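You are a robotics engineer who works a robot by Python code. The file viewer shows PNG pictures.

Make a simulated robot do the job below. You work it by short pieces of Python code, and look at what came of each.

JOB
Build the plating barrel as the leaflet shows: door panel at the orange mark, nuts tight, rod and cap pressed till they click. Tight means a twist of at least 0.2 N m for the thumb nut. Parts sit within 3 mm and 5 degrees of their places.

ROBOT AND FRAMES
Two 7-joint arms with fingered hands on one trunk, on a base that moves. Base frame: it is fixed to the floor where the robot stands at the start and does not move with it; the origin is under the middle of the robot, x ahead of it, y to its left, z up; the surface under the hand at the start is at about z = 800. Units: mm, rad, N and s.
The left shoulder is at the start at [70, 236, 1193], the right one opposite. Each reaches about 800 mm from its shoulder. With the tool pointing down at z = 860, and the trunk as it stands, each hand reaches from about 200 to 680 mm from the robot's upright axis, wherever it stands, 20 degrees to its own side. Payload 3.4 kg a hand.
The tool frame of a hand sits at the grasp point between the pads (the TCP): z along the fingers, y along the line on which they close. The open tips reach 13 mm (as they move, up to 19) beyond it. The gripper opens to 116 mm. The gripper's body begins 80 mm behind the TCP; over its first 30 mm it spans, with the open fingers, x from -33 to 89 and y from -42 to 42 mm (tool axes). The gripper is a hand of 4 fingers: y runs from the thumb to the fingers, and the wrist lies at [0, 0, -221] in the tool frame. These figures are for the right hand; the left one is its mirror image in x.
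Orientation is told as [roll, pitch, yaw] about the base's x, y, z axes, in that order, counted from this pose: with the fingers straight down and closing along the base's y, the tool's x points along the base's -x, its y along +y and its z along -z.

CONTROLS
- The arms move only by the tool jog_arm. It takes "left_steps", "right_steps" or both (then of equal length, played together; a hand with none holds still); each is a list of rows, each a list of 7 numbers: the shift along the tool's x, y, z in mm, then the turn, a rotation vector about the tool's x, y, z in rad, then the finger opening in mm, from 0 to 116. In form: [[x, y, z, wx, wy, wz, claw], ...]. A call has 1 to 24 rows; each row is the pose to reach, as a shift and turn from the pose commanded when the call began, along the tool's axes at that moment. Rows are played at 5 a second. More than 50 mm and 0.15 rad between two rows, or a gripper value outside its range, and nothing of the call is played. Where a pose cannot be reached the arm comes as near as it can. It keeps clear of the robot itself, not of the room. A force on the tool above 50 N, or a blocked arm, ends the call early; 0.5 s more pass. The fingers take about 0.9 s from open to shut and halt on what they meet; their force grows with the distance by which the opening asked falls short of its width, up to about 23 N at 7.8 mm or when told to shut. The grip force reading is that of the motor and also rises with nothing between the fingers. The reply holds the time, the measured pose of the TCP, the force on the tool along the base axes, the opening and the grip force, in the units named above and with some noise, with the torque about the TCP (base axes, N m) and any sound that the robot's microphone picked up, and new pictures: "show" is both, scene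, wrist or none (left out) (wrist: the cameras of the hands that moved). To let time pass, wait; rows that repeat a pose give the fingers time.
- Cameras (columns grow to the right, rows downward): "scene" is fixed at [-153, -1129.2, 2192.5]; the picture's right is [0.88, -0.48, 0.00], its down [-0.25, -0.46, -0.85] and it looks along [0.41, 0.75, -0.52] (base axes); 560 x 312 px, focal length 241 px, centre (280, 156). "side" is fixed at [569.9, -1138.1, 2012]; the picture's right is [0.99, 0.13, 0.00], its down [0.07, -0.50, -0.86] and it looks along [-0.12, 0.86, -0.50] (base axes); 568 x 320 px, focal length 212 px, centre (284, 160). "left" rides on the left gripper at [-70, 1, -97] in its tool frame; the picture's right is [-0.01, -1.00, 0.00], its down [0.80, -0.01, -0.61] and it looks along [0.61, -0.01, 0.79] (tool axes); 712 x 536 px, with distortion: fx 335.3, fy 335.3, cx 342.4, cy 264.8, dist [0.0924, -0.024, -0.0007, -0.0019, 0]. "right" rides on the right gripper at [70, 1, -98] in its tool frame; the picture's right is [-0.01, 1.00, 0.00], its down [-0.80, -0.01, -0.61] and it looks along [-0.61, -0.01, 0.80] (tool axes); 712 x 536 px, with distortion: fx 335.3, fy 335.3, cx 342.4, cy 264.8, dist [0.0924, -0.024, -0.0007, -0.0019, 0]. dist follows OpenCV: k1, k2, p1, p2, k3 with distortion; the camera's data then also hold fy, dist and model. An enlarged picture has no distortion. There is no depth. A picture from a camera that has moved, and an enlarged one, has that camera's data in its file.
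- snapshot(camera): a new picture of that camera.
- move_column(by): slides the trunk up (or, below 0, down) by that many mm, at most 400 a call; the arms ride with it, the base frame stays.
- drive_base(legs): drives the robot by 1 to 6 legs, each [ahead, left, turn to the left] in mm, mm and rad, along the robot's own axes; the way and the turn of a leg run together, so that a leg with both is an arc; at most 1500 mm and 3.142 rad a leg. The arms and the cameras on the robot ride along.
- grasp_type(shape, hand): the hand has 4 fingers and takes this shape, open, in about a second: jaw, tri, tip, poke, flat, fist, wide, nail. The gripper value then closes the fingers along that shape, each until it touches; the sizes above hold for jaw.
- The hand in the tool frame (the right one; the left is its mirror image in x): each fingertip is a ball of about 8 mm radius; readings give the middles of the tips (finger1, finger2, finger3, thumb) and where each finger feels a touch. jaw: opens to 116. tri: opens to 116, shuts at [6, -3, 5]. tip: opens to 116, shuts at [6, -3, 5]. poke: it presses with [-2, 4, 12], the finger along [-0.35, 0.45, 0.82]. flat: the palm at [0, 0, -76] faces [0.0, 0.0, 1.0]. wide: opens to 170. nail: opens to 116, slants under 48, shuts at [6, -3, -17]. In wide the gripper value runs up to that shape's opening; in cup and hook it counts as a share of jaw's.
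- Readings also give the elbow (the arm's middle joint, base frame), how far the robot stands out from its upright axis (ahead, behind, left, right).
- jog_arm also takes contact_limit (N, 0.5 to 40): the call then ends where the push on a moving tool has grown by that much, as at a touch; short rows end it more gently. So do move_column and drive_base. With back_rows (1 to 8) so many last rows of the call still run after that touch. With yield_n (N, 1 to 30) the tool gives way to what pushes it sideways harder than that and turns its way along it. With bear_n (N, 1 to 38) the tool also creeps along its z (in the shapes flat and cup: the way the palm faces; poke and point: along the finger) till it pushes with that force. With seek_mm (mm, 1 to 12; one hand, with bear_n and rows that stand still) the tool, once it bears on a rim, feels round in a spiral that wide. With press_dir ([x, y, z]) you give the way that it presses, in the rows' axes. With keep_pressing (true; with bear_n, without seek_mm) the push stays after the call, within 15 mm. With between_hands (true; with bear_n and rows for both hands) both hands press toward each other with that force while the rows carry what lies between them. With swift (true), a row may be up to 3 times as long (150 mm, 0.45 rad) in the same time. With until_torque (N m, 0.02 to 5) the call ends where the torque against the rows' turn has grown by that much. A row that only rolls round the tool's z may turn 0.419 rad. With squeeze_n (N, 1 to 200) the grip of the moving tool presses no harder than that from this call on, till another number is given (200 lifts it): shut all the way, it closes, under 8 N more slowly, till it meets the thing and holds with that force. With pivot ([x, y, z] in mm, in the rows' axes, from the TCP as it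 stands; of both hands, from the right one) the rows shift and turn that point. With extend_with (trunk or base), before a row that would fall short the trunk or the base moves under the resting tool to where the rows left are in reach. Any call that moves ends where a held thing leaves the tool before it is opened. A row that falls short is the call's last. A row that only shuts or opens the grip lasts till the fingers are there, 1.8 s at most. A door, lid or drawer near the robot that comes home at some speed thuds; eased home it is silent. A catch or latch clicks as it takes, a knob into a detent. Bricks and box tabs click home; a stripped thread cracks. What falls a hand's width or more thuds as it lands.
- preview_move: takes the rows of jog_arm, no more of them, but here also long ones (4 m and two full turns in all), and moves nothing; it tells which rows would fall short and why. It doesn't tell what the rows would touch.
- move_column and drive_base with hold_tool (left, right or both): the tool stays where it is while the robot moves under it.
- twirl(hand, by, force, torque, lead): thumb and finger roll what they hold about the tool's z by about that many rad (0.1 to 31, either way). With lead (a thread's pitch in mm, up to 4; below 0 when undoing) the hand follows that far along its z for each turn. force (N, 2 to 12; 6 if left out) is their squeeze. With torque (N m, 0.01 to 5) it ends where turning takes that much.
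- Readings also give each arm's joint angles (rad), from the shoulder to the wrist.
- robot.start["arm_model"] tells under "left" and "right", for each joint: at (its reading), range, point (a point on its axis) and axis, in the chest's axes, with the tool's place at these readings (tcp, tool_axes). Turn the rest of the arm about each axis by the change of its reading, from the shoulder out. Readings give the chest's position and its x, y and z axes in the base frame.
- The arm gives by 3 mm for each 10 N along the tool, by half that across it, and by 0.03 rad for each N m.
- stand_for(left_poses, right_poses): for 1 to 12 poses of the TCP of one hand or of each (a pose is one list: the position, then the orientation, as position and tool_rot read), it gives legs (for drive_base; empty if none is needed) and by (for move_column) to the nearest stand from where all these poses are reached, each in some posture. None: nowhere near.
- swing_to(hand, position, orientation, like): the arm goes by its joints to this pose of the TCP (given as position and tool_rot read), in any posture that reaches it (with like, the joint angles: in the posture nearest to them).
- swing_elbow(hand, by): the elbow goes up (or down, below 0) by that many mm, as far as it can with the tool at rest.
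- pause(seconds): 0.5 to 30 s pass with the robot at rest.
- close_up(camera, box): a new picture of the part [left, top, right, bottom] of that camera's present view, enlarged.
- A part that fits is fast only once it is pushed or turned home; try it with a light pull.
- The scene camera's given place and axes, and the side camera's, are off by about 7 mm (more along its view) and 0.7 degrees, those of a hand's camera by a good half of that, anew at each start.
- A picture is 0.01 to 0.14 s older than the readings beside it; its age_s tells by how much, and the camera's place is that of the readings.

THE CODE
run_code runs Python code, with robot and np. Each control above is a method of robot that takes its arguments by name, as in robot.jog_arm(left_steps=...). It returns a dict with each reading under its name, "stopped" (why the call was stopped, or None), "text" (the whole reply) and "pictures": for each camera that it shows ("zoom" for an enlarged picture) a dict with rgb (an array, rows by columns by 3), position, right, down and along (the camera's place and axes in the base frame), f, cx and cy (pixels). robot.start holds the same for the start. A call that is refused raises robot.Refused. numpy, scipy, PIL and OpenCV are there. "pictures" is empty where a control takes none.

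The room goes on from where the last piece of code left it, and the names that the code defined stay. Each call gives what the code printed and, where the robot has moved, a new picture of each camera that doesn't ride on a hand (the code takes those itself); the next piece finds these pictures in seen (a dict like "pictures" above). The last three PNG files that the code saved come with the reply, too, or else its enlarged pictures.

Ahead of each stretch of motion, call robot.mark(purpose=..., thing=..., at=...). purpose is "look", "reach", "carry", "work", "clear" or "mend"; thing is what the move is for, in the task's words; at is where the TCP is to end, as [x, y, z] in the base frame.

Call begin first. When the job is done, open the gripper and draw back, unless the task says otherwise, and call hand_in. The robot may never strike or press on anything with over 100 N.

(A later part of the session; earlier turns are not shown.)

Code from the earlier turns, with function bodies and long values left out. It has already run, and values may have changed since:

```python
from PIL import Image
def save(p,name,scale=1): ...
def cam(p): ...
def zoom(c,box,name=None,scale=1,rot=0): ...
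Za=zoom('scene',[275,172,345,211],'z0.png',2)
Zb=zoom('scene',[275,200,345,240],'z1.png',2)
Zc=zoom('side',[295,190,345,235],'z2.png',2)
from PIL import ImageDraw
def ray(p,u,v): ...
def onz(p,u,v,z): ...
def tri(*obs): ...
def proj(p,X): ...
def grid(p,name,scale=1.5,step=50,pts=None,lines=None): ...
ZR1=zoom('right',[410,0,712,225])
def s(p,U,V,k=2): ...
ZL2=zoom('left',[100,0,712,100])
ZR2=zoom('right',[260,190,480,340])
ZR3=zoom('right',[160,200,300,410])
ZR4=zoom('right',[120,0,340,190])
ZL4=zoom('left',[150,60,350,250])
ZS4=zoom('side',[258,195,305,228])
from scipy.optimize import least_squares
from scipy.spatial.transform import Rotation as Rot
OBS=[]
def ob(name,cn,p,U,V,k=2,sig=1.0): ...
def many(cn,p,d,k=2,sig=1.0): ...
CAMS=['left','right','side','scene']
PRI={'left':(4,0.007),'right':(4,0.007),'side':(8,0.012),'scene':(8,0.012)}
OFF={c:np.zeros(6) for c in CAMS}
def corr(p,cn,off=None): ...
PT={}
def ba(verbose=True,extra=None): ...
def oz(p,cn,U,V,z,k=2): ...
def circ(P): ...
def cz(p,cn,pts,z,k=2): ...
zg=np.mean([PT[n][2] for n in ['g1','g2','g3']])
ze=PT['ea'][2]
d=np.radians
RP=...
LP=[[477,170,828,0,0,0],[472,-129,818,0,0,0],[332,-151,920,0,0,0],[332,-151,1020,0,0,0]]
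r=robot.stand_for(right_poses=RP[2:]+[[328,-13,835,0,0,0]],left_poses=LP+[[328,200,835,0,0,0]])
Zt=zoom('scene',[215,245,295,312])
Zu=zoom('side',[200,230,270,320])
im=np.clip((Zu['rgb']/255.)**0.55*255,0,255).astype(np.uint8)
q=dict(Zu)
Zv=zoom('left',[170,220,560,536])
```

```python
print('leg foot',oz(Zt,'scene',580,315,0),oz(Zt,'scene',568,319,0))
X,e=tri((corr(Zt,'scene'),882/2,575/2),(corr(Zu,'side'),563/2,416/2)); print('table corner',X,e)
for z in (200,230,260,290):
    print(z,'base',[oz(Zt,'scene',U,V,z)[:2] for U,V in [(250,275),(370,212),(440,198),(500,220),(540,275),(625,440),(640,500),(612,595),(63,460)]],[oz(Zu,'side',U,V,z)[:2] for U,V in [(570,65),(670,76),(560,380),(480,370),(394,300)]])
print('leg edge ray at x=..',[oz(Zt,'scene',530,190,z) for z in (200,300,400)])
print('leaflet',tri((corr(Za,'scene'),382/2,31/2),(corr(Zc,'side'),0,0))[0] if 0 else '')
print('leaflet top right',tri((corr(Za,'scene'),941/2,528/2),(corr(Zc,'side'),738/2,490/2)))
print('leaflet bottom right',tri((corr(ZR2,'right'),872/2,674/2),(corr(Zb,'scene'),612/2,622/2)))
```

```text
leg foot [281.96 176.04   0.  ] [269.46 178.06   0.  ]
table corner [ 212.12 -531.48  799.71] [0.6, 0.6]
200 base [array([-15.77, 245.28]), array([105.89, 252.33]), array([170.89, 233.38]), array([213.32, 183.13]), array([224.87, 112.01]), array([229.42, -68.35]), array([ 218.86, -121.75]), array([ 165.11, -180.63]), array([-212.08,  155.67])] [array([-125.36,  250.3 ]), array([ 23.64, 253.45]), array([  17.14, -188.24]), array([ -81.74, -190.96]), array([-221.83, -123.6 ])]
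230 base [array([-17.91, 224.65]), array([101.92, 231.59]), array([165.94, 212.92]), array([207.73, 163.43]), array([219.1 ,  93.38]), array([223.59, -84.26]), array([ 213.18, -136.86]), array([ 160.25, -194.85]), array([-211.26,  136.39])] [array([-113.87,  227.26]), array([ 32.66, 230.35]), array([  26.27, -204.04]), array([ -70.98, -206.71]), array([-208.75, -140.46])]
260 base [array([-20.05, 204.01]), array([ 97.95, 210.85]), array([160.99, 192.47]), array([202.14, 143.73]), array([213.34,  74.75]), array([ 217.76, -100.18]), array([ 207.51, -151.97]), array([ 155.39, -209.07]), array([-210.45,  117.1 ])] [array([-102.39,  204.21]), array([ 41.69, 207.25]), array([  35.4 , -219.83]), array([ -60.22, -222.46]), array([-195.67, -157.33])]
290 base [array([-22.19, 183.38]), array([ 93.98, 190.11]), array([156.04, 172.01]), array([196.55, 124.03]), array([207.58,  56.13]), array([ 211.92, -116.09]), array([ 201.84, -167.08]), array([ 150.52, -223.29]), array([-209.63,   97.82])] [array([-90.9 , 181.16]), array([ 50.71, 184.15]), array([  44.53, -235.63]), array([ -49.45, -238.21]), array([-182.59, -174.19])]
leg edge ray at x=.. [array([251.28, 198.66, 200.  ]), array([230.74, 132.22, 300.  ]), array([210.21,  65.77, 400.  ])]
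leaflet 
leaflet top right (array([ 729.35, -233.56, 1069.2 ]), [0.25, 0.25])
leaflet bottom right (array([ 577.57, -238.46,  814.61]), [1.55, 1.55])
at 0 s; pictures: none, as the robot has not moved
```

```python
R0m=np.diag([-1.,1,-1])
def Rm(rpy): return Rot.from_euler('xyz',rpy).as_matrix()@R0m
def rpy(R): return Rot.from_matrix(R@R0m).as_euler('xyz')
def Ry(yaw_deg): return Rm([0,0,np.radians(yaw_deg)])
LAST=dict(robot.start)
def meas(h): return np.array(LAST[h+'_position'],float),Rm(LAST[h+'_tool_rot'])
def row(p0,R0_,p,R,g): return list(map(float,list(R0_.T@(np.array(p,float)-p0))+list(Rot.from_matrix(R0_.T@R).as_rotvec())+[g]))
def prev(h,targets):
    p0,R0_=meas(h)
    rows=[row(p0,R0_,p,R,60) for p,R in targets]
    return robot.preview_move(**{h+'_steps':rows})
def rel(p,yaw,st):
    sx,sy,hd,dz=st; q=Rot.from_euler('z',-hd,degrees=True).apply(np.array(p,float)-[sx,sy,dz]); return q,Ry(yaw-hd)
for st in [(75,-155,0,0),(90,-155,0,0),(75,-155,0,80)]:
    print('STAND',st)
    for nm,T in dict(p6=[((560,-465,1060),60),((677,-465,1050),90),((677,-465,912),90)],near=[((330,-350,1090),60),((277,-150,1060),90),((277,-150,925),90)],f120=[((330,-350,1090),30),((305,-103,1060),30),((305,-103,925),30)],f60=[((330,-350,1090),90),((360,-104,1060),150),((360,-104,925),150)],f60b=[((360,-104,1060),-30),((360,-104,925),-30)]).items():
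        print(' ',nm,prev('right',[rel(p,y,st) for p,y in T])['text'].replace('\n',' | '))
```

```text
STAND (75, -155, 0, 0)
  p6 right hand would fall short: row 3 (row 3: joint 1, 2 at its end (1 is at the shoulder); short by 126.0 mm and 0.0 rad; another posture of the arm reaches the last pose; with extend_with the robot looks for a place from which the rows are in reach) | right fingertips at the last pose, as now bent (base frame): [[535.0, -329.0, 908.0], [535.0, -291.0, 908.0], [667.0, -290.0, 909.0], [667.0, -328.0, 909.0]]
  near right hand would fall short: row 1, 2, 3 (row 1: joint 4 at its end (1 is at the shoulder); short by 34.0 mm and 0.262 rad; another posture of the arm reaches the last pose; with extend_with the robot looks for a place from which the rows are in reach) | right fingertips at the last pose, as now bent (base frame): [[134.0, -14.0, 920.0], [134.0, 24.0, 920.0], [266.0, 24.0, 920.0], [266.0, -14.0, 920.0]]
  f120 right hand would fall short: row 1, 2, 3 (row 1: joint 4 at its end (1 is at the shoulder); short by 34.0 mm and 0.14 rad; another posture of the arm reaches the last pose; with extend_with the robot looks for a place from which the rows are in reach) | right fingertips at the last pose, as now bent (base frame): [[179.0, 99.0, 920.0], [212.0, 119.0, 920.0], [278.0, 4.0, 920.0], [245.0, -15.0, 920.0]]
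  f60 right hand would fall short: row 1, 2, 3 (row 1: joint 4 at its end (1 is at the shoulder); short by 34.0 mm and 0.367 rad; another posture of the arm reaches the last pose; with extend_with the robot looks for a place from which the rows are in reach) | right fingertips at the last pose, as now bent (base frame): [[267.0, -16.0, 920.0], [234.0, 3.0, 920.0], [300.0, 118.0, 920.0], [333.0, 99.0, 920.0]]
  f60b right hand would fall short: row 1, 2 (row 1: joint 2, 7 at its end (1 is at the shoulder); short by 169.0 mm and 0.244 rad; another posture of the arm reaches the last pose; with extend_with the robot looks for a place from which the rows are in reach) | right fingertips at the last pose, as now bent (base frame): [[300.0, 118.0, 920.0], [333.0, 99.0, 920.0], [267.0, -16.0, 920.0], [234.0, 3.0, 920.0]]
STAND (90, -155, 0, 0)
  p6 right hand would fall short: row 3 (row 3: joint 1, 2 at its end (1 is at the shoulder); short by 45.0 mm and 0.0 rad; another posture of the arm reaches the last pose; with extend_with the robot looks for a place from which the rows are in reach) | right fingertips at the last pose, as now bent (base frame): [[520.0, -329.0, 908.0], [520.0, -291.0, 908.0], [652.0, -290.0, 909.0], [652.0, -328.0, 909.0]]
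  near right hand would fall short: row 1, 2, 3 (row 1: joint 4 at its end (1 is at the shoulder); short by 56.0 mm and 0.401 rad; another posture of the arm reaches the last pose; with extend_with the robot looks for a place from which the rows are in reach) | right fingertips at the last pose, as now bent (base frame): [[119.0, -14.0, 920.0], [119.0, 24.0, 920.0], [251.0, 24.0, 920.0], [251.0, -14.0, 920.0]]
  f120 right hand would fall short: row 1, 2, 3 (row 1: joint 4 at its end (1 is at the shoulder); short by 59.0 mm and 0.209 rad; another posture of the arm reaches the last pose; with extend_with the robot looks for a place from which the rows are in reach) | right fingertips at the last pose, as now bent (base frame): [[164.0, 99.0, 920.0], [197.0, 119.0, 920.0], [263.0, 4.0, 920.0], [230.0, -15.0, 920.0]]
  f60 right hand would fall short: row 1, 2, 3 (row 1: joint 4 at its end (1 is at the shoulder); short by 58.0 mm and 0.628 rad; another posture of the arm reaches the last pose; with extend_with the robot looks for a place from which the rows are in reach) | right fingertips at the last pose, as now bent (base frame): [[252.0, -16.0, 920.0], [219.0, 3.0, 920.0], [285.0, 118.0, 920.0], [318.0, 99.0, 920.0]]
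  f60b right hand would fall short: row 1, 2 (row 1: joint 2, 7 at its end (1 is at the shoulder); short by 171.0 mm and 0.244 rad; another posture of the arm reaches the last pose; with extend_with the robot looks for a place from which the rows are in reach) | right fingertips at the last pose, as now bent (base frame): [[285.0, 118.0, 920.0], [318.0, 99.0, 920.0], [252.0, -16.0, 920.0], [219.0, 3.0, 920.0]]
STAND (75, -155, 0, 80)
  p6 right hand would fall short: row 2, 3 (row 2: joint 1, 2 at its end (1 is at the shoulder); short by 13.0 mm and 0.052 rad; another posture of the arm reaches the last pose; with extend_with the robot looks for a place from which the rows are in reach) | right fingertips at the last pose, as now bent (base frame): [[535.0, -329.0, 829.0], [535.0, -291.0, 828.0], [667.0, -291.0, 829.0], [667.0, -329.0, 829.0]]
  near right hand would fall short: row 1, 2, 3 (row 1: joint 4 at its end (1 is at the shoulder); short by 83.0 mm and 0.541 rad; another posture of the arm reaches the last pose; with extend_with the robot looks for a place from which the rows are in reach) | right fingertips at the last pose, as now bent (base frame): [[135.0, -14.0, 840.0], [135.0, 24.0, 840.0], [267.0, 24.0, 840.0], [267.0, -14.0, 840.0]]
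  f120 right hand would fall short: row 1, 2, 3 (row 1: joint 4 at its end (1 is at the shoulder); short by 83.0 mm and 0.279 rad; another posture of the arm reaches the last pose; with extend_with the robot looks for a place from which the rows are in reach) | right fingertips at the last pose, as now bent (base frame): [[179.0, 99.0, 840.0], [212.0, 118.0, 840.0], [278.0, 4.0, 840.0], [245.0, -15.0, 840.0]]
  f60 right hand would fall short: row 1, 2, 3 (row 1: joint 4 at its end (1 is at the shoulder); short by 83.0 mm and 0.803 rad; another posture of the arm reaches the last pose; with extend_with the robot looks for a place from which the rows are in reach) | right fingertips at the last pose, as now bent (base frame): [[267.0, -16.0, 840.0], [234.0, 3.0, 840.0], [300.0, 118.0, 840.0], [333.0, 99.0, 840.0]]
  f60b right hand would fall short: row 1, 2 (row 1: joint 2, 7 at its end (1 is at the shoulder); short by 191.0 mm and 0.262 rad; another posture of the arm reaches the last pose; with extend_with the robot looks for a place from which the rows are in reach) | right fingertips at the last pose, as now bent (base frame): [[300.0, 118.0, 840.0], [333.0, 99.0, 840.0], [267.0, -16.0, 840.0], [234.0, 3.0, 840.0]]
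at 0 s; pictures: scene, side
```

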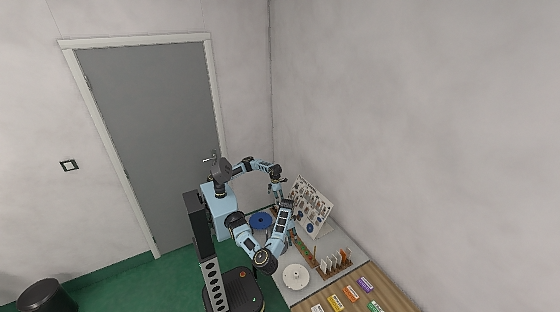

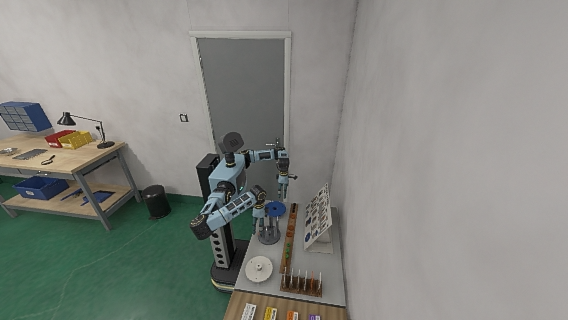

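```python
AM=robot.start['arm_model']
def rod_(a,t):
    K=np.array([[0,-a[2],a[1]],[a[2],0,-a[0]],[-a[1],a[0],0]]); return np.eye(3)+np.sin(t)*K+(1-np.cos(t))*K@K
ARM={}
for h in ('left','right'):
    m=AM[h]; ax=np.array(m['axis']); ax/=np.linalg.norm(ax,axis=1)[:,None]
    ARM[h]=dict(at=np.array(m['at']),ax=ax,pt=np.array(m['point']),tcp=np.array(m['tcp']),R=np.array(m['tool_axes']).T,rg=np.array(m['range']))
def fk(h,q):
    A=ARM[h];R=np.eye(3);t=np.zeros(3);P=[];W=[]
    for i in range(7):
        P.append(R@A['pt'][i]+t);W.append(R@A['ax'][i])
        Ri=rod_(A['ax'][i],q[i]-A['at'][i]); t=t+R@(A['pt'][i]-Ri@A['pt'][i]); R=R@Ri
    return R@A['tcp']+t,R@A['R'],np.array(P),np.array(W)
def ik(h,p,R,q0,it=150,kn=0.15):
    A=ARM[h];q=np.array(q0,float);lo,hi=A['rg'].T;mid=(lo+hi)/2;half=(hi-lo)/2
    for k in range(it):
        x,Rc,P,W=fk(h,q); e=np.r_[(p-x)/300,Rot.from_matrix(R@Rc.T).as_rotvec()]
        J=np.vstack([np.cross(W,x-P).T/300,W.T]); Jp=J.T@np.linalg.inv(J@J.T+1e-4*np.eye(6))
        u=(q-mid)/half; g=-u**7/half
        dq=Jp@e+(kn if k<it-15 else 0)*(np.eye(7)-Jp@J)@g
        n=np.abs(dq).max(); q=np.clip(q+dq*min(1,0.2/max(n,1e-9)),lo,hi)
    x,Rc,P,W=fk(h,q)
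    return q,np.linalg.norm(p-x),np.linalg.norm(Rot.from_matrix(R@Rc.T).as_rotvec()),P,np.minimum(q-lo,hi-q)
def chest(p,yaw,st):
    q,R=rel(p,yaw,st); return q-np.array([4.5,-2,1191.5]),R
for h in ('left','right'): print(h,fk(h,LAST[h+'_joint angles'])[0]+LAST['chest position'],LAST[h+'_position'])
print(fk('right',np.zeros(7))[2],fk('right',np.zeros(7))[0], fk('right',np.zeros(7))[1])
qn=[1.2,0.6,1.285,1.65,-1.45,1.87,0.5]
for q5,q6 in [(-1.45,1.87),(1.45,1.87),(1.45,-1.87),(-1.45,-1.87)]:
  for q3 in (1.285,-1.285):
    x,R,P,W=fk('right',[1.669,0.255,q3,1.651,q5,q6,0]); print(q3,q5,q6,x,R[:,2],np.degrees(rpy(R)),P[3])
```

```text
left [ 408.96   -2.37 1101.01] [412.2, -5.2, 1097.6]
right [ 318.78 -313.54 1094.92] [322.0, -315.2, 1092.0]
[[  67.3  -167.6     0.5 ]
 [  67.3  -234.5     0.5 ]
 [  67.54 -234.68  -81.65]
 [  96.61 -234.88 -272.98]
 [  68.23 -235.05 -370.14]
 [  68.73 -235.28 -576.49]
 [  68.87 -235.34 -631.49]] [  69.3  -235.56 -797.89] [[-0.  1.  0.]
 [ 1.  0. -0.]
 [-0.  0. -1.]]
1.285 -1.45 1.87 [ 238.45 -489.05  296.22] [-0.03  0.56  0.83] [-148.02   13.45  162.64] [ 323.02 -330.12   34.7 ]
-1.285 -1.45 1.87 [407.06   4.81 -92.56] [ 0.01 -0.   -1.  ] [  0.01   0.36 171.78] [ 336.82 -276.91   35.93]
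1.285 1.45 1.87 [ 248.97 -604.12 -107.65] [ 0.02  0.04 -1.  ] [  2.74  -0.05 -20.88] [ 323.02 -330.12   34.7 ]
-1.285 1.45 1.87 [ 336.78 -109.24  305.59] [-0.31 -0.52  0.8 ] [-145.2   -13.57  -12.37] [ 336.82 -276.91   35.93]
1.285 1.45 -1.87 [ 286.08 -505.77  302.21] [0.19 0.49 0.85] [148.46  -0.06 -20.88] [ 323.02 -330.12   34.7 ]
-1.285 1.45 -1.87 [456.73  -4.03 -86.31] [ 0.23 -0.04 -0.97] [  0.52 -13.57 -12.37] [ 336.82 -276.91   35.93]
1.285 -1.45 -1.87 [ 296.89 -620.93 -101.56] [ 0.23 -0.03 -0.97] [ -2.31  13.45 162.64] [ 323.02 -330.12   34.7 ]
-1.285 -1.45 -1.87 [ 386.76 -118.12  311.81] [-0.09 -0.56  0.83] [145.72   0.36 171.78] [ 336.82 -276.91   35.93]
at 0 s; pictures: none, as the robot has not moved
```

```python
qnat=[1.3,0.6,-1.285,1.65,-1.45,1.7,0.5]
TR=dict(p6=((677,-465,912),90),p6up=((677,-465,960),90),p1=((488,-465,912),90),rod=((475,-386,965),120),rodup=((332,-151,1090),120),near=((277,-150,930),90),nearup=((277,-150,1070),90),
 f120=((305,-103,930),210),f120up=((305,-103,1070),210),f60=((360,-104,1070),150),f240=((303,-198,1070),150),f300=((358,-199,1070),210),plate=((325,-414,850),150),plateup=((332,-151,1030),150),nut=((277,-118,955),150),gear=((328,-10,835),180),gear2=((332,-255,1000),180))
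TL=dict(sp3=((477,170,828),0),d1=((472,-129,818),0),drop=((332,-151,920),0),dropup=((332,-151,1010),0),gear=((328,197,835),0),gear2=((332,-47,1000),0))
def evalst(st,verbose=False):
    out=[]
    for h,T in (('right',TR),('left',TL)):
        for nm,(p,y) in T.items():
            q,ep,er,P,mg=ik(h,*chest(p,y,st),qnat if h=='right' else qnat[:6]+[0],it=80)
            out.append((h[0]+nm,round(ep,1),round(float(mg[:6].min()),2),int(mg[:6].argmin())+1))
            if verbose: print(h,nm,q,round(ep,1),'elbow',P[3],'wrist',P[5])
    return out
import time
t=time.time()
for st in [(75,-155,0,0),(75,-155,0,60),(75,-155,0,110),(60,-155,0,50),(90,-155,0,60),(60,-170,12,60)]:
    o=evalst(st); print(st,[a for a in o if a[1]>1 or a[2]<0.2])
print(time.time()-t)
evalst((75,-155,0,60),True);
```

```text
(75, -155, 0, 0) [('rnear', np.float64(0.0), 0.17, 4), ('rf240', np.float64(0.0), 0.13, 4), ('rplate', np.float64(27.8), 0.0, 4), ('rgear', np.float64(0.0), 0.19, 2), ('rgear2', np.float64(3.0), 0.0, 4), ('lgear', np.float64(0.0), 0.08, 4), ('lgear2', np.float64(8.9), 0.0, 4)]
(75, -155, 0, 60) [('rnearup', np.float64(0.0), 0.17, 4), ('rf240', np.float64(0.0), 0.07, 4), ('rplate', np.float64(0.0), 0.08, 4), ('rgear', np.float64(0.0), 0.19, 2), ('rgear2', np.float64(2.9), 0.0, 4), ('lgear2', np.float64(9.3), 0.0, 4)]
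(75, -155, 0, 110) [('rnearup', np.float64(0.0), 0.16, 4), ('rf240', np.float64(0.0), 0.06, 4), ('rgear', np.float64(0.0), 0.18, 2), ('rgear2', np.float64(0.0), 0.04, 4), ('lgear2', np.float64(0.0), 0.02, 4)]
(60, -155, 0, 50) [('rf240', np.float64(0.0), 0.11, 4), ('rplate', np.float64(0.0), 0.09, 4), ('rgear', np.float64(0.0), 0.19, 2), ('rgear2', np.float64(0.0), 0.03, 4), ('lgear2', np.float64(0.0), 0.01, 4)]
(90, -155, 0, 60) [('rnearup', np.float64(0.0), 0.14, 4), ('rf240', np.float64(0.0), 0.03, 4), ('rf300', np.float64(0.0), 0.17, 4), ('rplate', np.float64(0.0), 0.04, 4), ('rgear', np.float64(0.0), 0.18, 2), ('rgear2', np.float64(17.4), 0.0, 4), ('lgear', np.float64(0.0), 0.18, 4), ('lgear2', np.float64(24.2), 0.0, 4)]
(60, -170, 12, 60) [('rnear', np.float64(0.0), 0.16, 4), ('rnearup', np.float64(0.0), 0.09, 4), ('rf240', np.float64(6.9), 0.0, 4), ('rf300', np.float64(0.0), 0.11, 4), ('rplate', np.float64(1.5), 0.0, 4), ('rplateup', np.float64(0.0), 0.18, 4), ('rgear2', np.float64(37.8), 0.0, 4), ('lgear2', np.float64(0.0), 0.18, 4)]
2.4412193298339844
right p6 [ 1.3   0.59 -1.46  0.86 -1.72  1.4   0.28] 0.0 elbow [ 303.02 -362.11  -61.35] wrist [ 597.56 -307.98 -118.1 ]
right p6up [ 1.39  0.63 -1.48  0.95 -1.68  1.48  0.31] 0.0 elbow [ 301.51 -373.37  -38.71] wrist [ 597.56 -307.98  -70.1 ]
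right p1 [ 1.1   1.25 -1.42  1.97 -1.82  1.36  0.73] 0.0 elbow [ 170.86 -484.91  -46.67] wrist [ 408.55 -307.98 -118.1 ]
right rod [ 1.29  1.12 -1.48  2.11 -1.76  1.5   0.47] 0.0 elbow [ 208.16 -467.73  -37.2 ] wrist [ 395.54 -228.96  -65.1 ]
right rodup [ 1.85  0.3  -1.55  2.22 -1.3   1.5   1.38] 0.0 elbow [ 326.42 -289.28   75.04] wrist [252.53   6.03  59.9 ]
right near [ 1.34  0.21 -1.82  2.29 -1.94  1.5   2.12] 0.0 elbow [ 331.85 -264.78  -68.6 ] wrist [ 197.53    7.   -100.1 ]
right nearup [ 1.81  0.22 -1.55  2.35 -1.34  1.46  2.12] 0.0 elbow [ 332.33 -264.93   67.83] wrist [197.53   7.    39.9 ]
right f120 [ 1.39  0.07 -1.8   2.07 -1.85  1.45 -0.05] 0.0 elbow [ 336.66 -226.1   -54.78] wrist [ 225.46   54.05 -100.1 ]
right f120up [ 1.8   0.09 -1.56  2.13 -1.36  1.47 -0.06] 0.0 elbow [ 334.76 -229.38   64.86] wrist [225.46  54.05  39.9 ]
right f60 [ 1.79  0.15 -1.59  2.   -1.37  1.49  0.8 ] 0.0 elbow [ 335.76 -246.04   59.65] wrist [280.51  53.05  39.9 ]
right f240 [ 1.79  0.46 -1.55  2.45 -1.36  1.49  0.94] 0.0 elbow [ 319.12 -329.86   57.01] wrist [223.51 -40.95  39.9 ]
right f300 [ 1.76  0.52 -1.58  2.3  -1.39  1.52 -0.31] 0.0 elbow [ 314.75 -344.43   49.3 ] wrist [278.46 -41.95  39.9 ]
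right plate [ 0.8   1.42 -1.59  2.44 -2.28  1.19  0.12] 0.0 elbow [ 117.48 -500.39  -48.8 ] wrist [ 245.52 -256.94 -180.1 ]
right plateup [ 1.68  0.29 -1.64  2.24 -1.51  1.47  0.9 ] 0.0 elbow [ 336.23 -285.68   27.87] wrist [252.51   6.05  -0.1 ]
right nut [ 1.46  0.08 -1.78  2.21 -1.79  1.46  1.11] 0.0 elbow [ 340.   -227.41  -35.09] wrist [197.51  39.04 -75.1 ]
right gear [ 1.03 -0.21 -1.8   1.48 -2.09  1.43  0.22] 0.0 elbow [ 288.27 -150.04 -139.86] wrist [ 248.49  147.06 -195.1 ]
right gear2 [ 1.52  0.75 -1.66  2.51 -1.7   1.53  0.2 ] 2.9 elbow [ 286.29 -400.41  -13.42] wrist [255.25 -97.68 -30.44]
left sp3 [ 0.95  1.2  -1.49  1.83 -1.93  1.16 -0.87] 0.0 elbow [170.54 482.47 -70.89] wrist [ 397.53  327.   -202.1 ]
left d1 [ 1.12  0.35 -1.72  1.61 -2.02  1.3  -0.21] 0.0 elbow [ 305.82  305.09 -119.2 ] wrist [ 392.54   28.03 -212.1 ]
left drop [ 1.35  0.32 -1.8   2.19 -1.92  1.45  0.34] 0.0 elbow [327.67 297.98 -64.87] wrist [ 252.56    6.05 -110.1 ]
left dropup [ 1.62  0.32 -1.68  2.27 -1.59  1.47  0.37] 0.0 elbow [335.45 297.8   10.28] wrist [252.56   6.05 -20.1 ]
left gear [ 0.74  1.65 -1.56  2.3  -2.14  0.94 -0.74] 0.0 elbow [ 71.35 512.56  -4.36] wrist [ 248.53  354.01 -195.1 ]
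left gear2 [ 1.5   0.8  -1.65  2.51 -1.7   1.54  0.18] 9.3 elbow [278.   413.61 -16.17] wrist [261.4  109.62 -31.21]
at 0 s; pictures: none, as the robot has not moved
```

```python
def upd(r,show=True):
    for k,v in r.items():
        if k not in ('pictures',): LAST[k]=v
    if show: print(r['text'])
    return r
robot.mark(purpose='reach',thing='rod',at=[475,-386,968])
r=upd(robot.drive_base(legs=[[57,-155,0]]))
r=upd(robot.move_column(by=50))
L1=robot.snapshot(camera='left')['pictures']['left']; R1=robot.snapshot(camera='right')['pictures']['right']
allp=np.array([PT[n] for n in PT])
grid(corr(L1,'left'),'l.png',1.5,0,pts=allp); grid(corr(R1,'right'),'r.png',1.5,0,pts=allp)
```

```text
time: 2.2
left_position: [468.7, -160.2, 1097.5]
left_tool_rot: [0.002, 0.0, -0.003]
left_ft_force: [0.6, 0.0, 0.0]
left_wrist_torque: [-0.03, 0.0, -0.04]
left_gripper_width: 116.0
left_grasp_force: 0.1
left_shape: jaw
left_fingertips: [[-19.0, 66.0, 5.0], [19.0, 66.3, 4.6], [18.7, -65.9, 5.6], [-19.0, -66.1, 5.2]]
left_joint angles: [1.669, 0.253, -1.286, 1.651, -1.449, 1.871, -0.143]
left_elbow: [395.9, 122.1, 1229.2]
right_position: [378.7, -470.3, 1093.2]
right_tool_rot: [0.0, 0.003, -0.001]
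right_ft_force: [0.6, -0.5, -0.1]
right_wrist_torque: [0.02, 0.03, 0.02]
right_gripper_width: 115.7
right_grasp_force: 0.0
right_shape: jaw
right_fingertips: [[19.1, 66.7, 5.7], [-18.9, 66.2, 4.4], [-18.7, -65.5, 5.0], [19.4, -66.1, 5.2]]
right_joint angles: [0.044, 1.696, 0.375, 2.306, -1.19, 1.787, 2.368]
right_elbow: [148.4, -660.4, 1237.4]
trunk travel left (down, up): [-700.0, 240.0]
robot x, y, heading: [57.0, -155.4, 0.0]
stands out: [507.0, 263.0, 341.0, 576.0]
chest position: [58.9, -155.7, 1194.1]
chest axes: [[1.0, -0.0016, -0.002], [0.0016, 1.0, 0.0005], [0.002, -0.0005, 1.0]]
time: 3.5
left_position: [468.6, -159.4, 1146.5]
left_tool_rot: [0.002, 0.002, -0.003]
left_ft_force: [1.2, 1.4, 1.6]
left_wrist_torque: [0.03, -0.03, -0.02]
left_gripper_width: 116.0
left_grasp_force: 0.2
left_shape: jaw
left_fingertips: [[-19.0, 66.0, 5.0], [19.0, 66.3, 4.6], [18.7, -65.9, 5.6], [-19.0, -66.1, 5.2]]
left_joint angles: [1.667, 0.253, -1.285, 1.651, -1.45, 1.873, -0.141]
left_elbow: [397.8, 122.5, 1276.1]
right_position: [378.3, -471.5, 1141.9]
right_tool_rot: [0.002, 0.003, -0.003]
right_ft_force: [0.5, 0.4, 0.1]
right_wrist_torque: [0.02, -0.06, 0.01]
right_gripper_width: 115.7
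right_grasp_force: 0.0
right_shape: jaw
right_fingertips: [[19.1, 66.7, 5.7], [-18.9, 66.2, 4.4], [-18.7, -65.5, 5.0], [19.4, -66.1, 5.2]]
right_joint angles: [0.059, 1.698, 0.356, 2.304, -1.19, 1.785, 2.365]
right_elbow: [150.9, -661.2, 1289.9]
trunk travel left (down, up): [-750.0, 190.0]
robot x, y, heading: [57.0, -155.4, 0.0]
stands out: [507.0, 263.0, 340.0, 577.0]
chest position: [59.9, -156.5, 1243.1]
chest axes: [[1.0, -0.0016, -0.0024], [0.0016, 1.0, 0.0013], [0.0024, -0.0013, 1.0]]
at 4 s; pictures: scene, side, l.png, r.png
```

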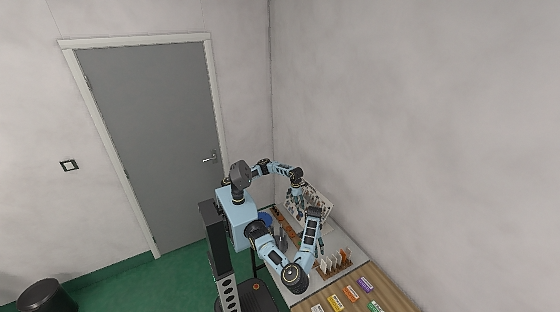

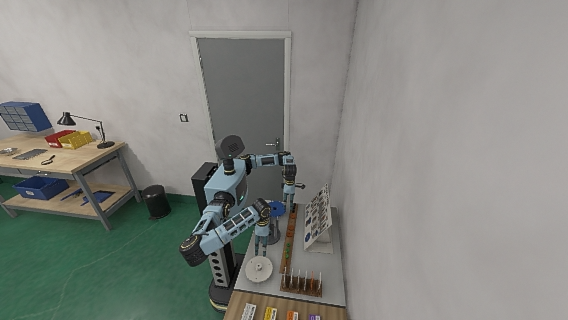

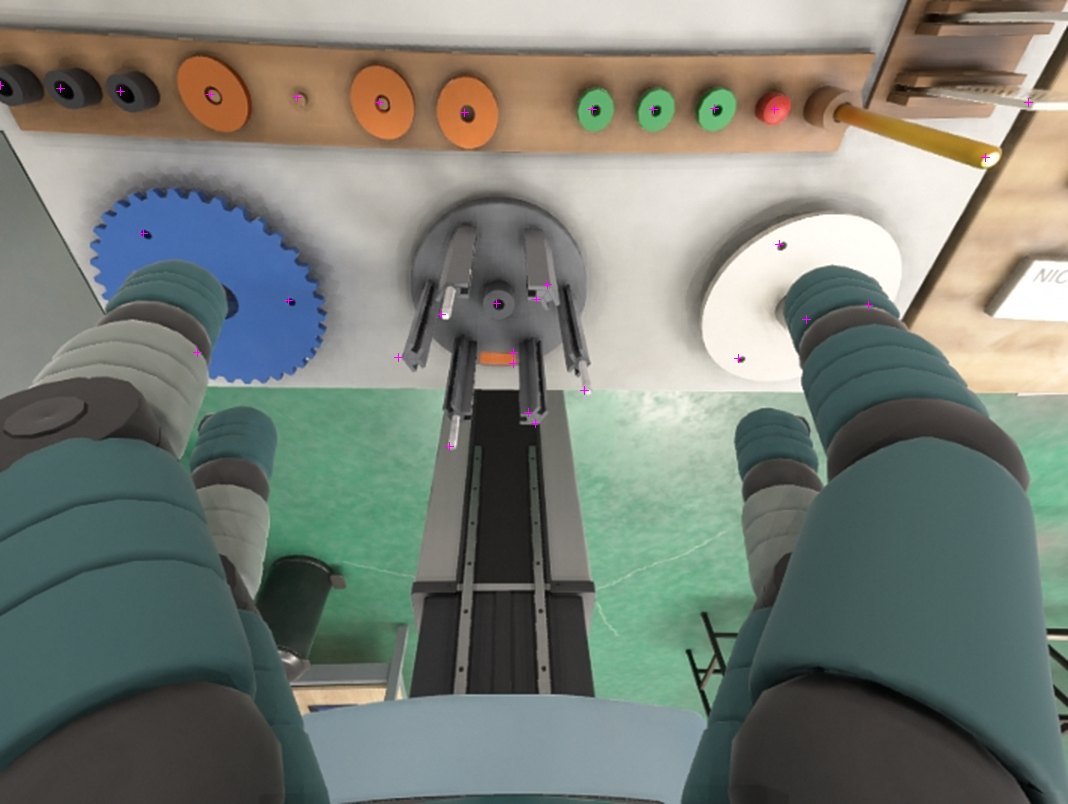

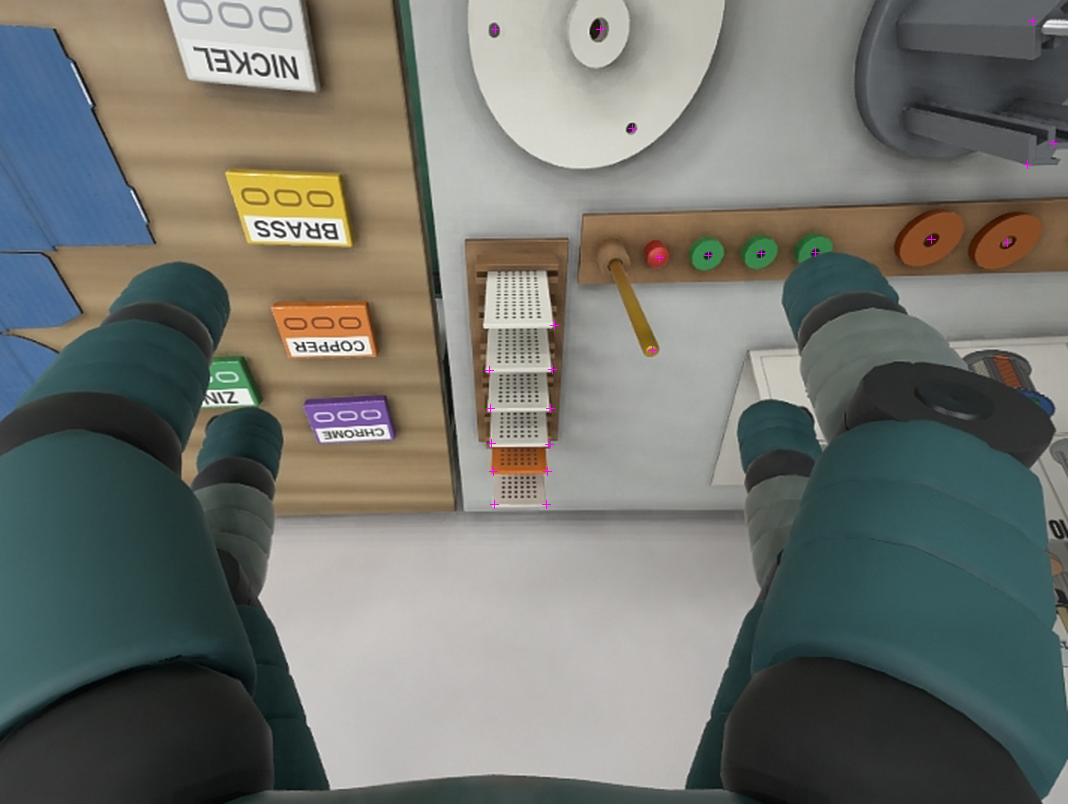

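```python
def camtool(p,h):
    x,R=meas(h); return R.T@(np.array(p['position'])-x), np.round(R.T@np.array([p['right'],p['down'],p['along']]).T,4).T.tolist()
print(camtool(L1,'left'));print(camtool(R1,'right'))
from scipy.ndimage import map_coordinates, gaussian_filter
def zat(cn,full,X,w=120):
    u,v=proj(corr(full,cn),X)[0]; H,W=full['rgb'].shape[:2]; h=w*H/W
    l=float(np.clip(u-w/2,0,W-w)); t=float(np.clip(v-h/2,0,H-h))
    return zoom(cn,[l,t,l+w,t+h])
def fitcirc(Z,cn,C,dia,search=None,arc=None,nrm=None,raw=False):
    # returns pixel of circle centre (for a horizontal circle near C)
    q=Z if raw else corr(Z,cn); img=gaussian_filter(Z['rgb'].astype(float),(1,1,0))
    th=np.linspace(0,2*np.pi,72,endpoint=False) if arc is None else np.radians(np.linspace(arc[0],arc[1],60))
    C=np.array(C,float); r=dia/2; search=search or min(2.5,0.6*r)
    dirs=np.c_[np.cos(th),np.sin(th),0*th]
    def prof(C,rs):
        P=(C[None,None]+dirs[:,None]*rs[None,:,None]).reshape(-1,3); uv=proj(q,P)
        return np.stack([map_coordinates(img[...,c],[uv[:,1],uv[:,0]],order=1,mode='nearest') for c in range(3)],-1).reshape(len(th),len(rs),3)
    best=None
    for dx in np.arange(-search,search+.01,0.25):
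        for dy in np.arange(-search,search+.01,0.25):
            pr=prof(C+[dx,dy,0],np.array([r-.35,r+.35])); sc=np.sqrt(np.linalg.norm(pr[:,1]-pr[:,0],axis=1)).mean()
            if best is None or sc>best[0]: best=(sc,C+[dx,dy,0])
    C=best[1]
    for it in range(2):
        rs=r+np.linspace(-.7,.7,29); pr=prof(C,rs); g=np.linalg.norm(pr[:,2:]-pr[:,:-2],axis=2); k=g.argmax(1); rr=rs[1:-1][k]; w=np.sqrt(g.max(1))
        A=np.c_[dirs[:,:2],np.ones(len(th))]
        for j in range(4):
            x=np.linalg.lstsq(A*w[:,None],rr*w,rcond=None)[0]; e=rr-A@x; w=np.sqrt(g.max(1))/(1+(e/0.15)**2)
        C=C+[x[0],x[1],0]; r=x[2]
    return proj(q,C)[0],C,2*r,np.median(np.abs(e))
DIA=dict(hub=10.3,eh=11.7,ea=7.5,eb=7.5,ec=7.5,g1=7.5,g2=7.5,g3=7.5,n1=6.6,n2=6.6,n3=6.6,d1=10.9,d2=10.9,d3=10.9,sp1=10.5,sp2=10.5,sp3=10.5,sN=4.3,sF=4.3,sR=4.3,rod=6.5)
def autopts(cn,full,names,name='sheet.png',w=120,search=None):
    out={};tiles=[]
    for n in names:
        Z=zat(cn,full,PT[n],w); q=corr(Z,cn); u0,v0=proj(q,PT[n])[0]
        if n in DIA:
            uv,C,dd,e=fitcirc(Z,cn,PT[n],DIA[n],search); print(n,'shift',(C-PT[n])[:2],'dia %.2f res %.2f'%(dd,e))
        else: uv=np.array([u0,v0]);C=PT[n];dd=0
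        out[n]=(Z,uv,(int(u0)-60,int(v0)-60))
        im=Image.fromarray(Z['rgb']).crop((int(u0)-60,int(v0)-60,int(u0)+60,int(v0)+60)).resize((300,300),Image.LANCZOS); d=ImageDraw.Draw(im)
        f=lambda a:((a[0]-int(u0)+60+.5)*2.5,(a[1]-int(v0)+60+.5)*2.5)
        th=np.linspace(0,2*np.pi,24)
        if dd: 
            for a in proj(q,C+dd/2*np.c_[np.cos(th),np.sin(th),0*th]): d.point(f(a),fill=(255,0,255)); d.point((f(a)[0]+1,f(a)[1]),fill=(255,0,255))
        x,y=f(uv); d.line([(x-5,y),(x+5,y)],fill=(255,0,255)); d.line([(x,y-5),(x,y+5)],fill=(255,0,255)); d.text((3,3),n,fill=(255,255,0)); tiles.append(im)
    nc=4; S=Image.new('RGB',(300*nc,300*((len(tiles)+nc-1)//nc)))
    for i,t in enumerate(tiles): S.paste(t,(300*(i%nc),300*(i//nc)))
    S.save(name); return out
AL=autopts('left',L1,['hub','sN','sF','sR','ea','eb','g1','g2','n1','n2','n3','d1','d2','d3','sp1','rod'],'a.png')
AR=autopts('right',R1,['eh','eb','ec','n2','n3','d1','d2','rod','p1a','p2a','p2b','p4a','p4b','p6a','p6b','pFRo'],'b.png')
```

```text
(array([-68.51,  -1.  , -98.54]), [[-0.0102, -1.0, 0.0003], [0.7946, -0.0083, -0.6071], [0.6071, -0.0059, 0.7946]])
(array([ 69.09,   0.49, -96.99]), [[-0.0077, 0.9999, 0.0002], [-0.7946, -0.006, -0.6071], [-0.6071, -0.0048, 0.7947]])
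hub shift [-1.78 -2.52] dia 10.43 res 0.04
sN shift [-0.58 -1.68] dia 3.96 res 0.42
sF shift [-1.57 -2.43] dia 3.97 res 0.03
sR shift [ 1.38 -1.25] dia 4.06 res 0.30
ea shift [-2.3  -3.46] dia 7.37 res 0.04
eb shift [-1.71 -3.24] dia 7.44 res 0.03
g1 shift [-1.24 -2.21] dia 7.44 res 0.01
g2 shift [-1.5  -2.13] dia 7.41 res 0.04
n1 shift [-1.5  -2.85] dia 6.73 res 0.03
n2 shift [-1.32 -2.78] dia 6.73 res 0.03
n3 shift [-1.41 -2.9 ] dia 6.72 res 0.03
d1 shift [-1.5  -2.62] dia 11.04 res 0.02
d2 shift [-1.28 -2.49] dia 11.04 res 0.01
d3 shift [-1.24 -2.1 ] dia 11.03 res 0.03
sp1 shift [-1.65 -2.3 ] dia 11.02 res 0.01
rod shift [2.02 1.68] dia 6.67 res 0.43
eh shift [ 0.5  -0.57] dia 11.49 res 0.00
eb shift [ 0.62 -0.44] dia 7.50 res 0.01
ec shift [ 0.6  -0.74] dia 7.48 res 0.01
n2 shift [0.86 0.1 ] dia 6.67 res 0.04
n3 shift [ 0.92 -0.01] dia 6.67 res 0.04
d1 shift [0.76 0.97] dia 11.10 res 0.04
d2 shift [0.92 1.21] dia 11.10 res 0.03
rod shift [1.64 0.1 ] dia 7.19 res 0.12
at 4 s; pictures: a.png, b.png
```

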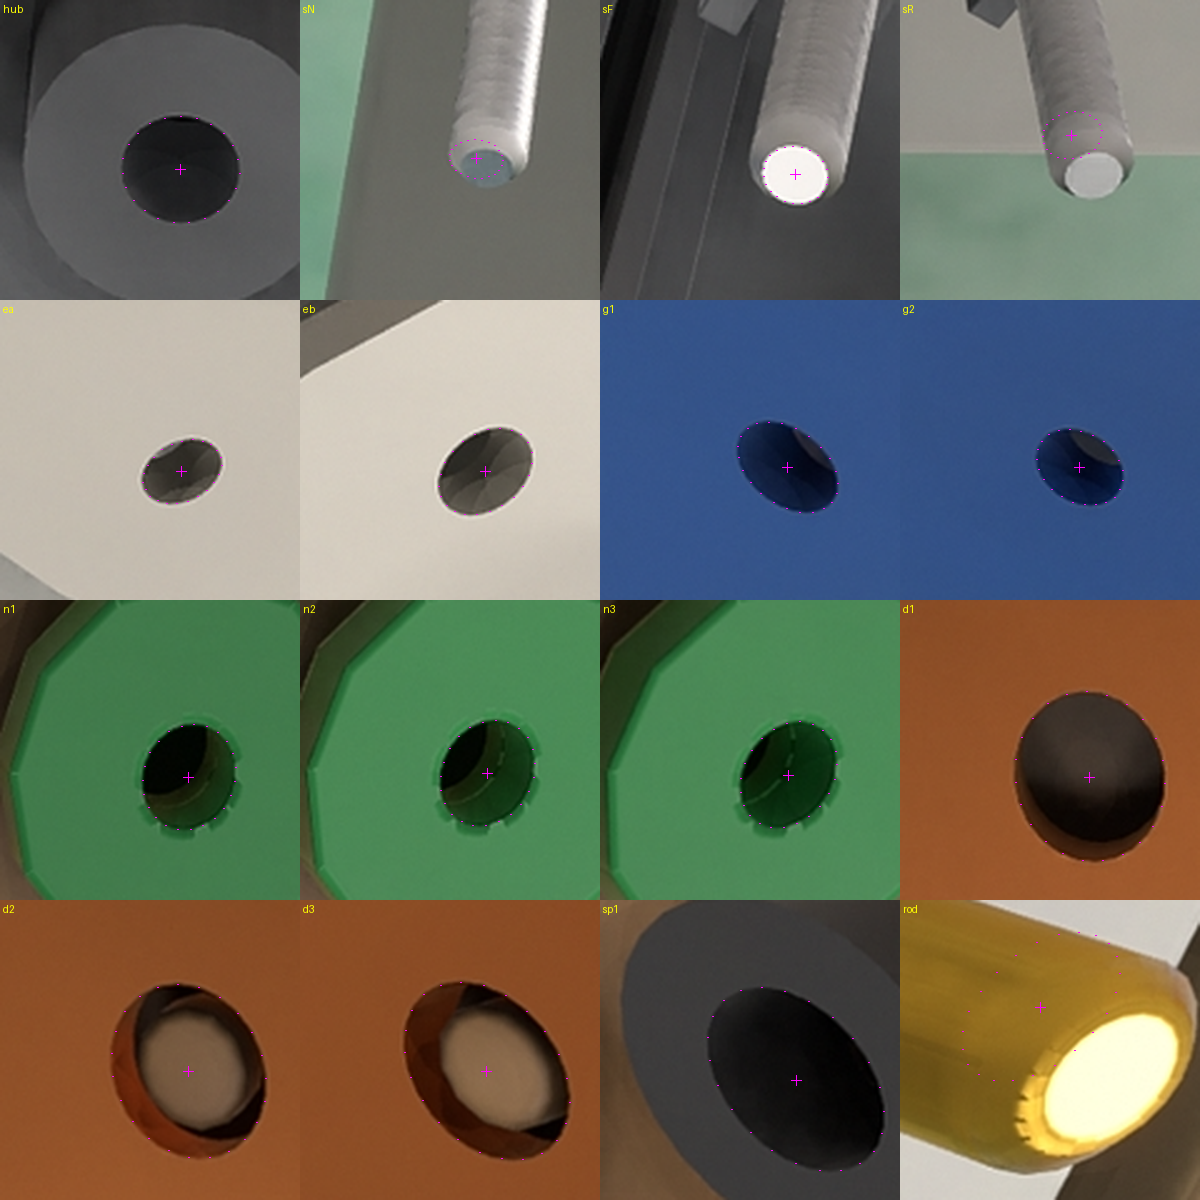

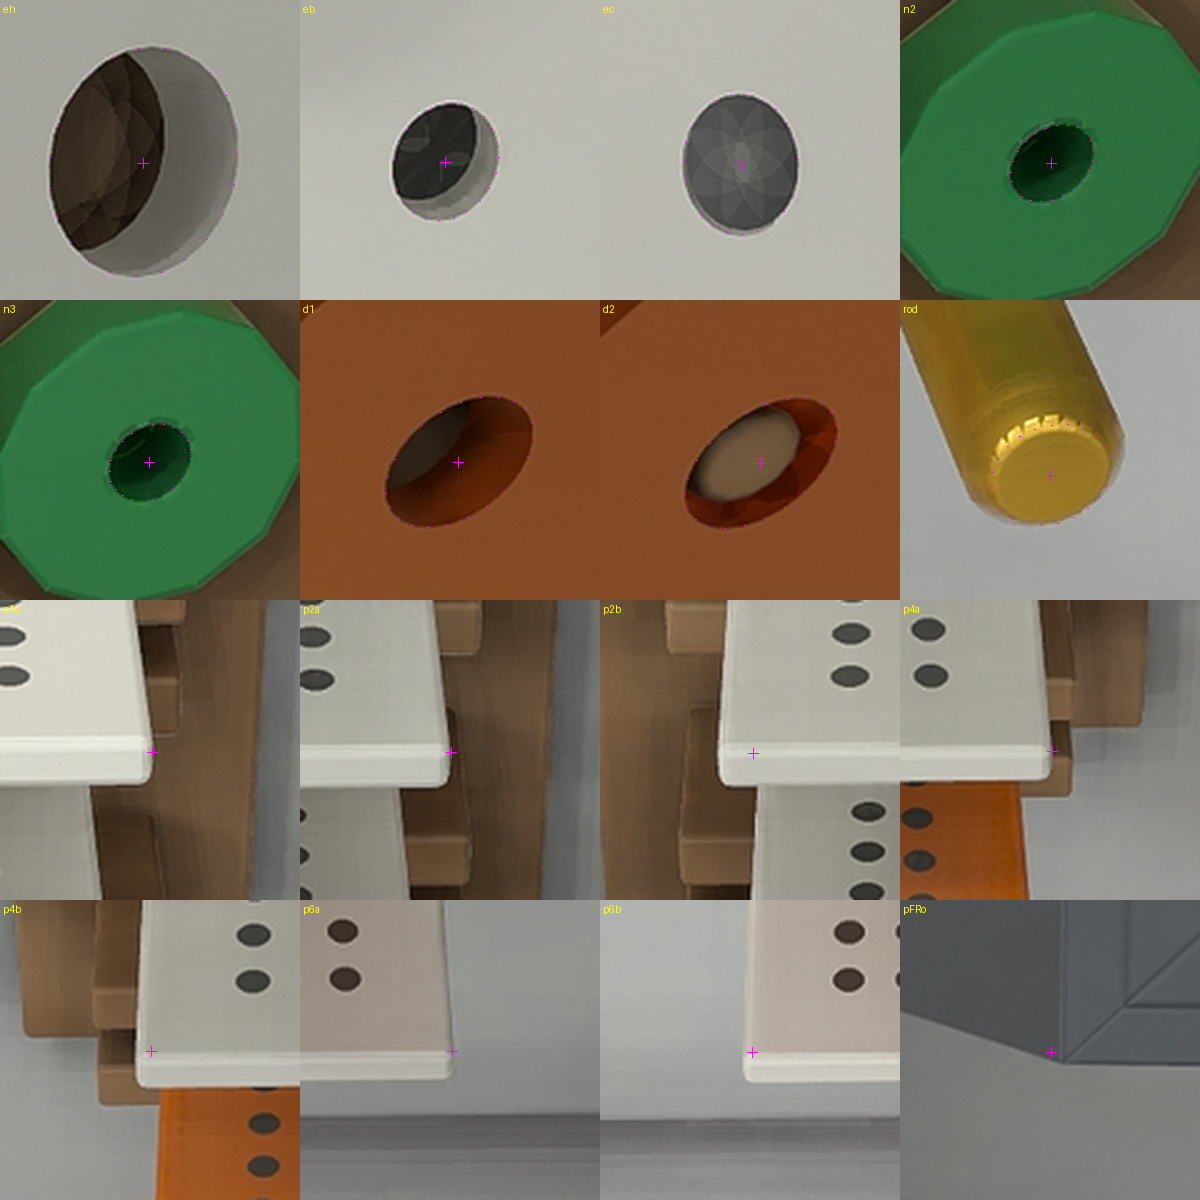

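```python
def addauto(cn,A,good,manual={},sig=0.5):
    for n in good: Z,uv,_=A[n]; OBS.append((n,cn,{a:b for a,b in Z.items() if a!='rgb'},uv[0],uv[1],sig))
    for n,(U,V) in manual.items():
        Z,uv,o=A[n]; OBS.append((n,cn,{a:b for a,b in Z.items() if a!='rgb'},o[0]+((U%300)+.5)/2.5-.5,o[1]+((V%300)+.5)/2.5-.5,1.5))
addauto('left',AL,['hub','sF','ea','eb','g1','g2','n1','n2','n3','d1','d2','d3','sp1'],dict(sN=(487,168),sR=(1094,176),rod=(1112,1078)))
addauto('right',AR,['eh','eb','ec','n2','n3','d1','d2'],dict(rod=(1049,478),p1a=(153,762),p2a=(451,767),p2b=(719,767),p4a=(1053,763),p4b=(136,1070),p6a=(453,1065),p6b=(744,1068),pFRo=(1063,1063)))
VOFF={}
def vkey(cn,p): return (cn,)+tuple(np.round(p['position'],2))+tuple(np.round(p['along'],5))
def ortho(p):
    M=np.array([p['right'],p['down'],p['along']],float).T; U_,_,Vt=np.linalg.svd(M); return U_@Vt
def corr(p,cn,off=None,view=True):
    o=(OFF[cn] if off is None else off)+(VOFF.get(vkey(cn,p),0) if view else 0)
    M=ortho(p); R2=M@Rot.from_rotvec(o[3:]).as_matrix()
    q=dict(p); q['position']=np.array(p['position'])+M@o[:3]; q['right'],q['down'],q['along']=R2.T
    return q
SV=(0.8,0.0012)
def ba(verbose=True,extra=None,also=()):
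    cnt={}
    for o in OBS: cnt.setdefault(o[0],set()).add(vkey(o[1],o[2]))
    names=sorted(n for n in cnt if len(cnt[n])>1 or n in also); idx={n:i for i,n in enumerate(names)}
    ob_=[o for o in OBS if o[0] in idx]
    views={}
    for o in ob_: views.setdefault(vkey(o[1],o[2]),o)
    vk=list(views); vi={k:i for i,k in enumerate(vk)}
    VP=np.array([views[k][2]['position'] for k in vk],float); VR=np.array([ortho(views[k][2]) for k in vk]); VC=np.array([CAMS.index(k[0]) for k in vk])
    vs=np.array([[SV[0]]*3+[SV[1]]*3 if k[0] in('left','right') else [.01]*3+[1e-5]*3 for k in vk])
    oi=np.array([idx[o[0]] for o in ob_]); ov=np.array([vi[vkey(o[1],o[2])] for o in ob_])
    xy=[]
    for o in ob_:
        _,d=ray(o[2],o[3],o[4]); d=np.linalg.solve(np.array([o[2]['right'],o[2]['down'],o[2]['along']],float).T,d); xy.append(d[:2]/d[2])
    xy=np.array(xy); sg=np.array([np.hypot(o[5]/o[2]['f'],0.0003) for o in ob_])
    X0=np.array([PT[n] if n in PT else tri(*[(corr(o[2],o[1]),o[3],o[4]) for o in ob_ if o[0]==n])[0] for n in names])
    ps=np.array([[PRI[c][0]]*3+[PRI[c][1]]*3 for c in CAMS]); nv=len(vk)
    def f(x):
        co=x[:24].reshape(4,6)*ps; vo=x[24:24+6*nv].reshape(nv,6)*vs; X=x[24+6*nv:].reshape(-1,3); o=co[VC]+vo
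        Pp=VP+np.einsum('vij,vj->vi',VR,o[:,:3]); R2=VR@Rot.from_rotvec(o[:,3:]).as_matrix()
        Y=np.einsum('oji,oj->oi',R2[ov],X[oi]-Pp[ov]); res=((Y[:,:2]/Y[:,2:]-xy)/sg[:,None]).ravel()
        ex=extra({n:X[i] for n,i in idx.items()},dict(zip(CAMS,co))) if extra else []
        return np.r_[res,x[:24+6*nv],ex]
    x0=np.r_[(np.array([OFF[c] for c in CAMS])/ps).ravel(),(np.array([VOFF.get(k,np.zeros(6)) for k in vk])/vs).ravel(),X0.ravel()]
    sol=least_squares(f,x0,loss='soft_l1',f_scale=2,max_nfev=30)
    x=sol.x
    for i,c in enumerate(CAMS): OFF[c]=x[6*i:6*i+6]*ps[i]
    for i,k in enumerate(vk): VOFF[k]=x[24+6*i:30+6*i]*vs[i]
    for n in names: PT[n]=x[24+6*nv+3*idx[n]:27+6*nv+3*idx[n]]
    r=f(x)[:2*len(ob_)].reshape(-1,2)
    cov=np.linalg.pinv(sol.jac.T@sol.jac); sd=np.sqrt(np.diag(cov))
    if verbose:
        for i,c in enumerate(CAMS[:2]): print(c,OFF[c][:3],np.degrees(OFF[c][3:]),'sd',sd[6*i:6*i+3]*ps[i,:3],np.degrees(sd[6*i+3:6*i+6]*ps[i,3:]))
        print('rms',np.sqrt((r**2).mean()),'bad',[(o[0],o[1],np.round(e,1).tolist()) for o,e in zip(ob_,r) if np.abs(e).max()>2.5])
        if verbose>1:
            for k in vk: print(k[:4],VOFF[k][:3],VOFF[k][3:]*1000)
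    return names
t=time.time()
for n in ba(2): print(n,PT[n],end='; ')
print(time.time()-t)
```

```text
left [0.1  0.03 2.18] [0.26 0.45 0.18] sd [2.95 2.94 3.02] [0.25 0.19 0.19]
right [1.78 2.56 2.72] [0.5  0.01 0.37] sd [2.75 2.87 2.82] [0.25 0.18 0.19]
rms 0.34715852417343807 bad []
('left', np.float64(480.0), np.float64(-3.0), np.float64(1195.6)) [0.76 0.37 0.21] [-0.41  0.44  0.35]
('right', np.float64(251.8), np.float64(-315.2), np.float64(1189.0)) [-0.03  0.54 -0.24] [ 0.07  0.35 -0.09]
('side', np.float64(569.9), np.float64(-1138.1), np.float64(2012.0)) [-0. -0. -0.] [-0. -0. -0.]
('scene', np.float64(-153.0), np.float64(-1129.2), np.float64(2192.5)) [-0. -0. -0.] [ 0. -0.  0.]
('left', np.float64(537.3), np.float64(-160.8), np.float64(1244.9)) [-0.76 -0.36 -0.13] [ 0.55 -0.23 -0.26]
('right', np.float64(309.5), np.float64(-471.0), np.float64(1239.1)) [ 0.1  -0.43  0.35] [ 0.15 -0.34  0.27]
cap [ 475.42 -348.63  829.81]; d1 [ 472.85 -129.76  819.63]; d2 [477.58 -69.42 819.5 ]; d3 [478.34  46.6  819.7 ]; ea [ 270.48 -383.54  831.5 ]; eb [ 380.53 -384.32  831.56]; ec [ 324.88 -479.27  831.32]; eh [ 325.26 -415.77  855.58]; g1 [383.94 125.59 832.4 ]; g2 [328.14  31.   831.7 ]; g3 [273.89 126.3  832.  ]; hub [ 332.31 -151.17  839.49]; n1 [ 476.62 -221.58  826.97]; n2 [ 476.31 -264.66  826.73]; n3 [ 476.03 -307.64  826.69]; or1 [ 269.97 -167.23  819.73]; or2 [ 256.86 -167.11  820.1 ]; p1a [ 487.99 -441.89  918.68]; p2a [ 525.86 -442.1   918.74]; p2b [ 527.11 -491.61  916.73]; p3a [ 564.07 -442.83  918.83]; p3b [ 562.62 -491.53  919.35]; p4a [ 602.29 -442.48  918.44]; p4b [ 601.12 -492.26  919.02]; p5a [ 635.23 -443.24  918.74]; p5b [ 632.83 -491.75  919.77]; p6a [ 678.22 -443.19  918.66]; p6b [ 677.54 -492.73  918.82]; pFRi [ 381.27 -181.3   929.65]; pFRo [ 391.59 -187.76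  929.37]; pLo [334.06 -81.71 930.07]; pNRi [ 281.96 -178.38  929.53]; pNRo [ 271.03 -184.06  929.73]; peg [478.1  -11.38 816.58]; rod [ 475.35 -386.81  976.74]; sF [ 387.88 -121.03  965.24]; sN [ 277.44 -117.71  965.1 ]; sR [ 330.15 -214.74  965.52]; sp1 [478.93  96.63 833.43]; sp2 [479.05 134.6  833.03]; sp3 [479.18 172.   832.99]; 0.33767223358154297
at 4 s; pictures: none, as the robot has not moved
```

```python
robot.mark(purpose='reach',thing='rod',at=[475,-387,968])
r=upd(robot.grasp_type(shape='tip',hand='right'),False)
print({k:r[k] for k in r if k.startswith('right')})
R2=robot.snapshot(camera='right')['pictures']['right']; grid(R2,'r.png',1.5,0)
u,v=proj(corr(seen['side'],'side'),[378,-471,1170])[0]; zoom('side',[u-35,v-22,u+35,v+22],'z0.png',2)
u,v=proj(corr(seen['scene'],'scene'),[378,-471,1170])[0]; zoom('scene',[u-35,v-22,u+35,v+22],'z1.png',2);
```

```text
{'right_position': [379.3, -470.8, 1141.9], 'right_tool_rot': [0.002, 0.003, -0.003], 'right_ft_force': [-0.4, -0.6, -0.6], 'right_wrist_torque': [-0.03, 0.01, 0.0], 'right_gripper_width': 115.7, 'right_grasp_force': 0.0, 'right_shape': 'tip', 'right_fingertips': [[19.1, 66.7, 5.7], [-18.9, 66.2, 4.4], [-18.7, -65.5, 5.0], [19.4, -66.1, 5.2]], 'right_joint angles': [0.061, 1.702, 0.358, 2.306, -1.187, 1.784, 2.367], 'right_elbow': [152.1, -660.8, 1292.4]}
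at 4 s; pictures: scene, side, r.png, z0.png, z1.png
```

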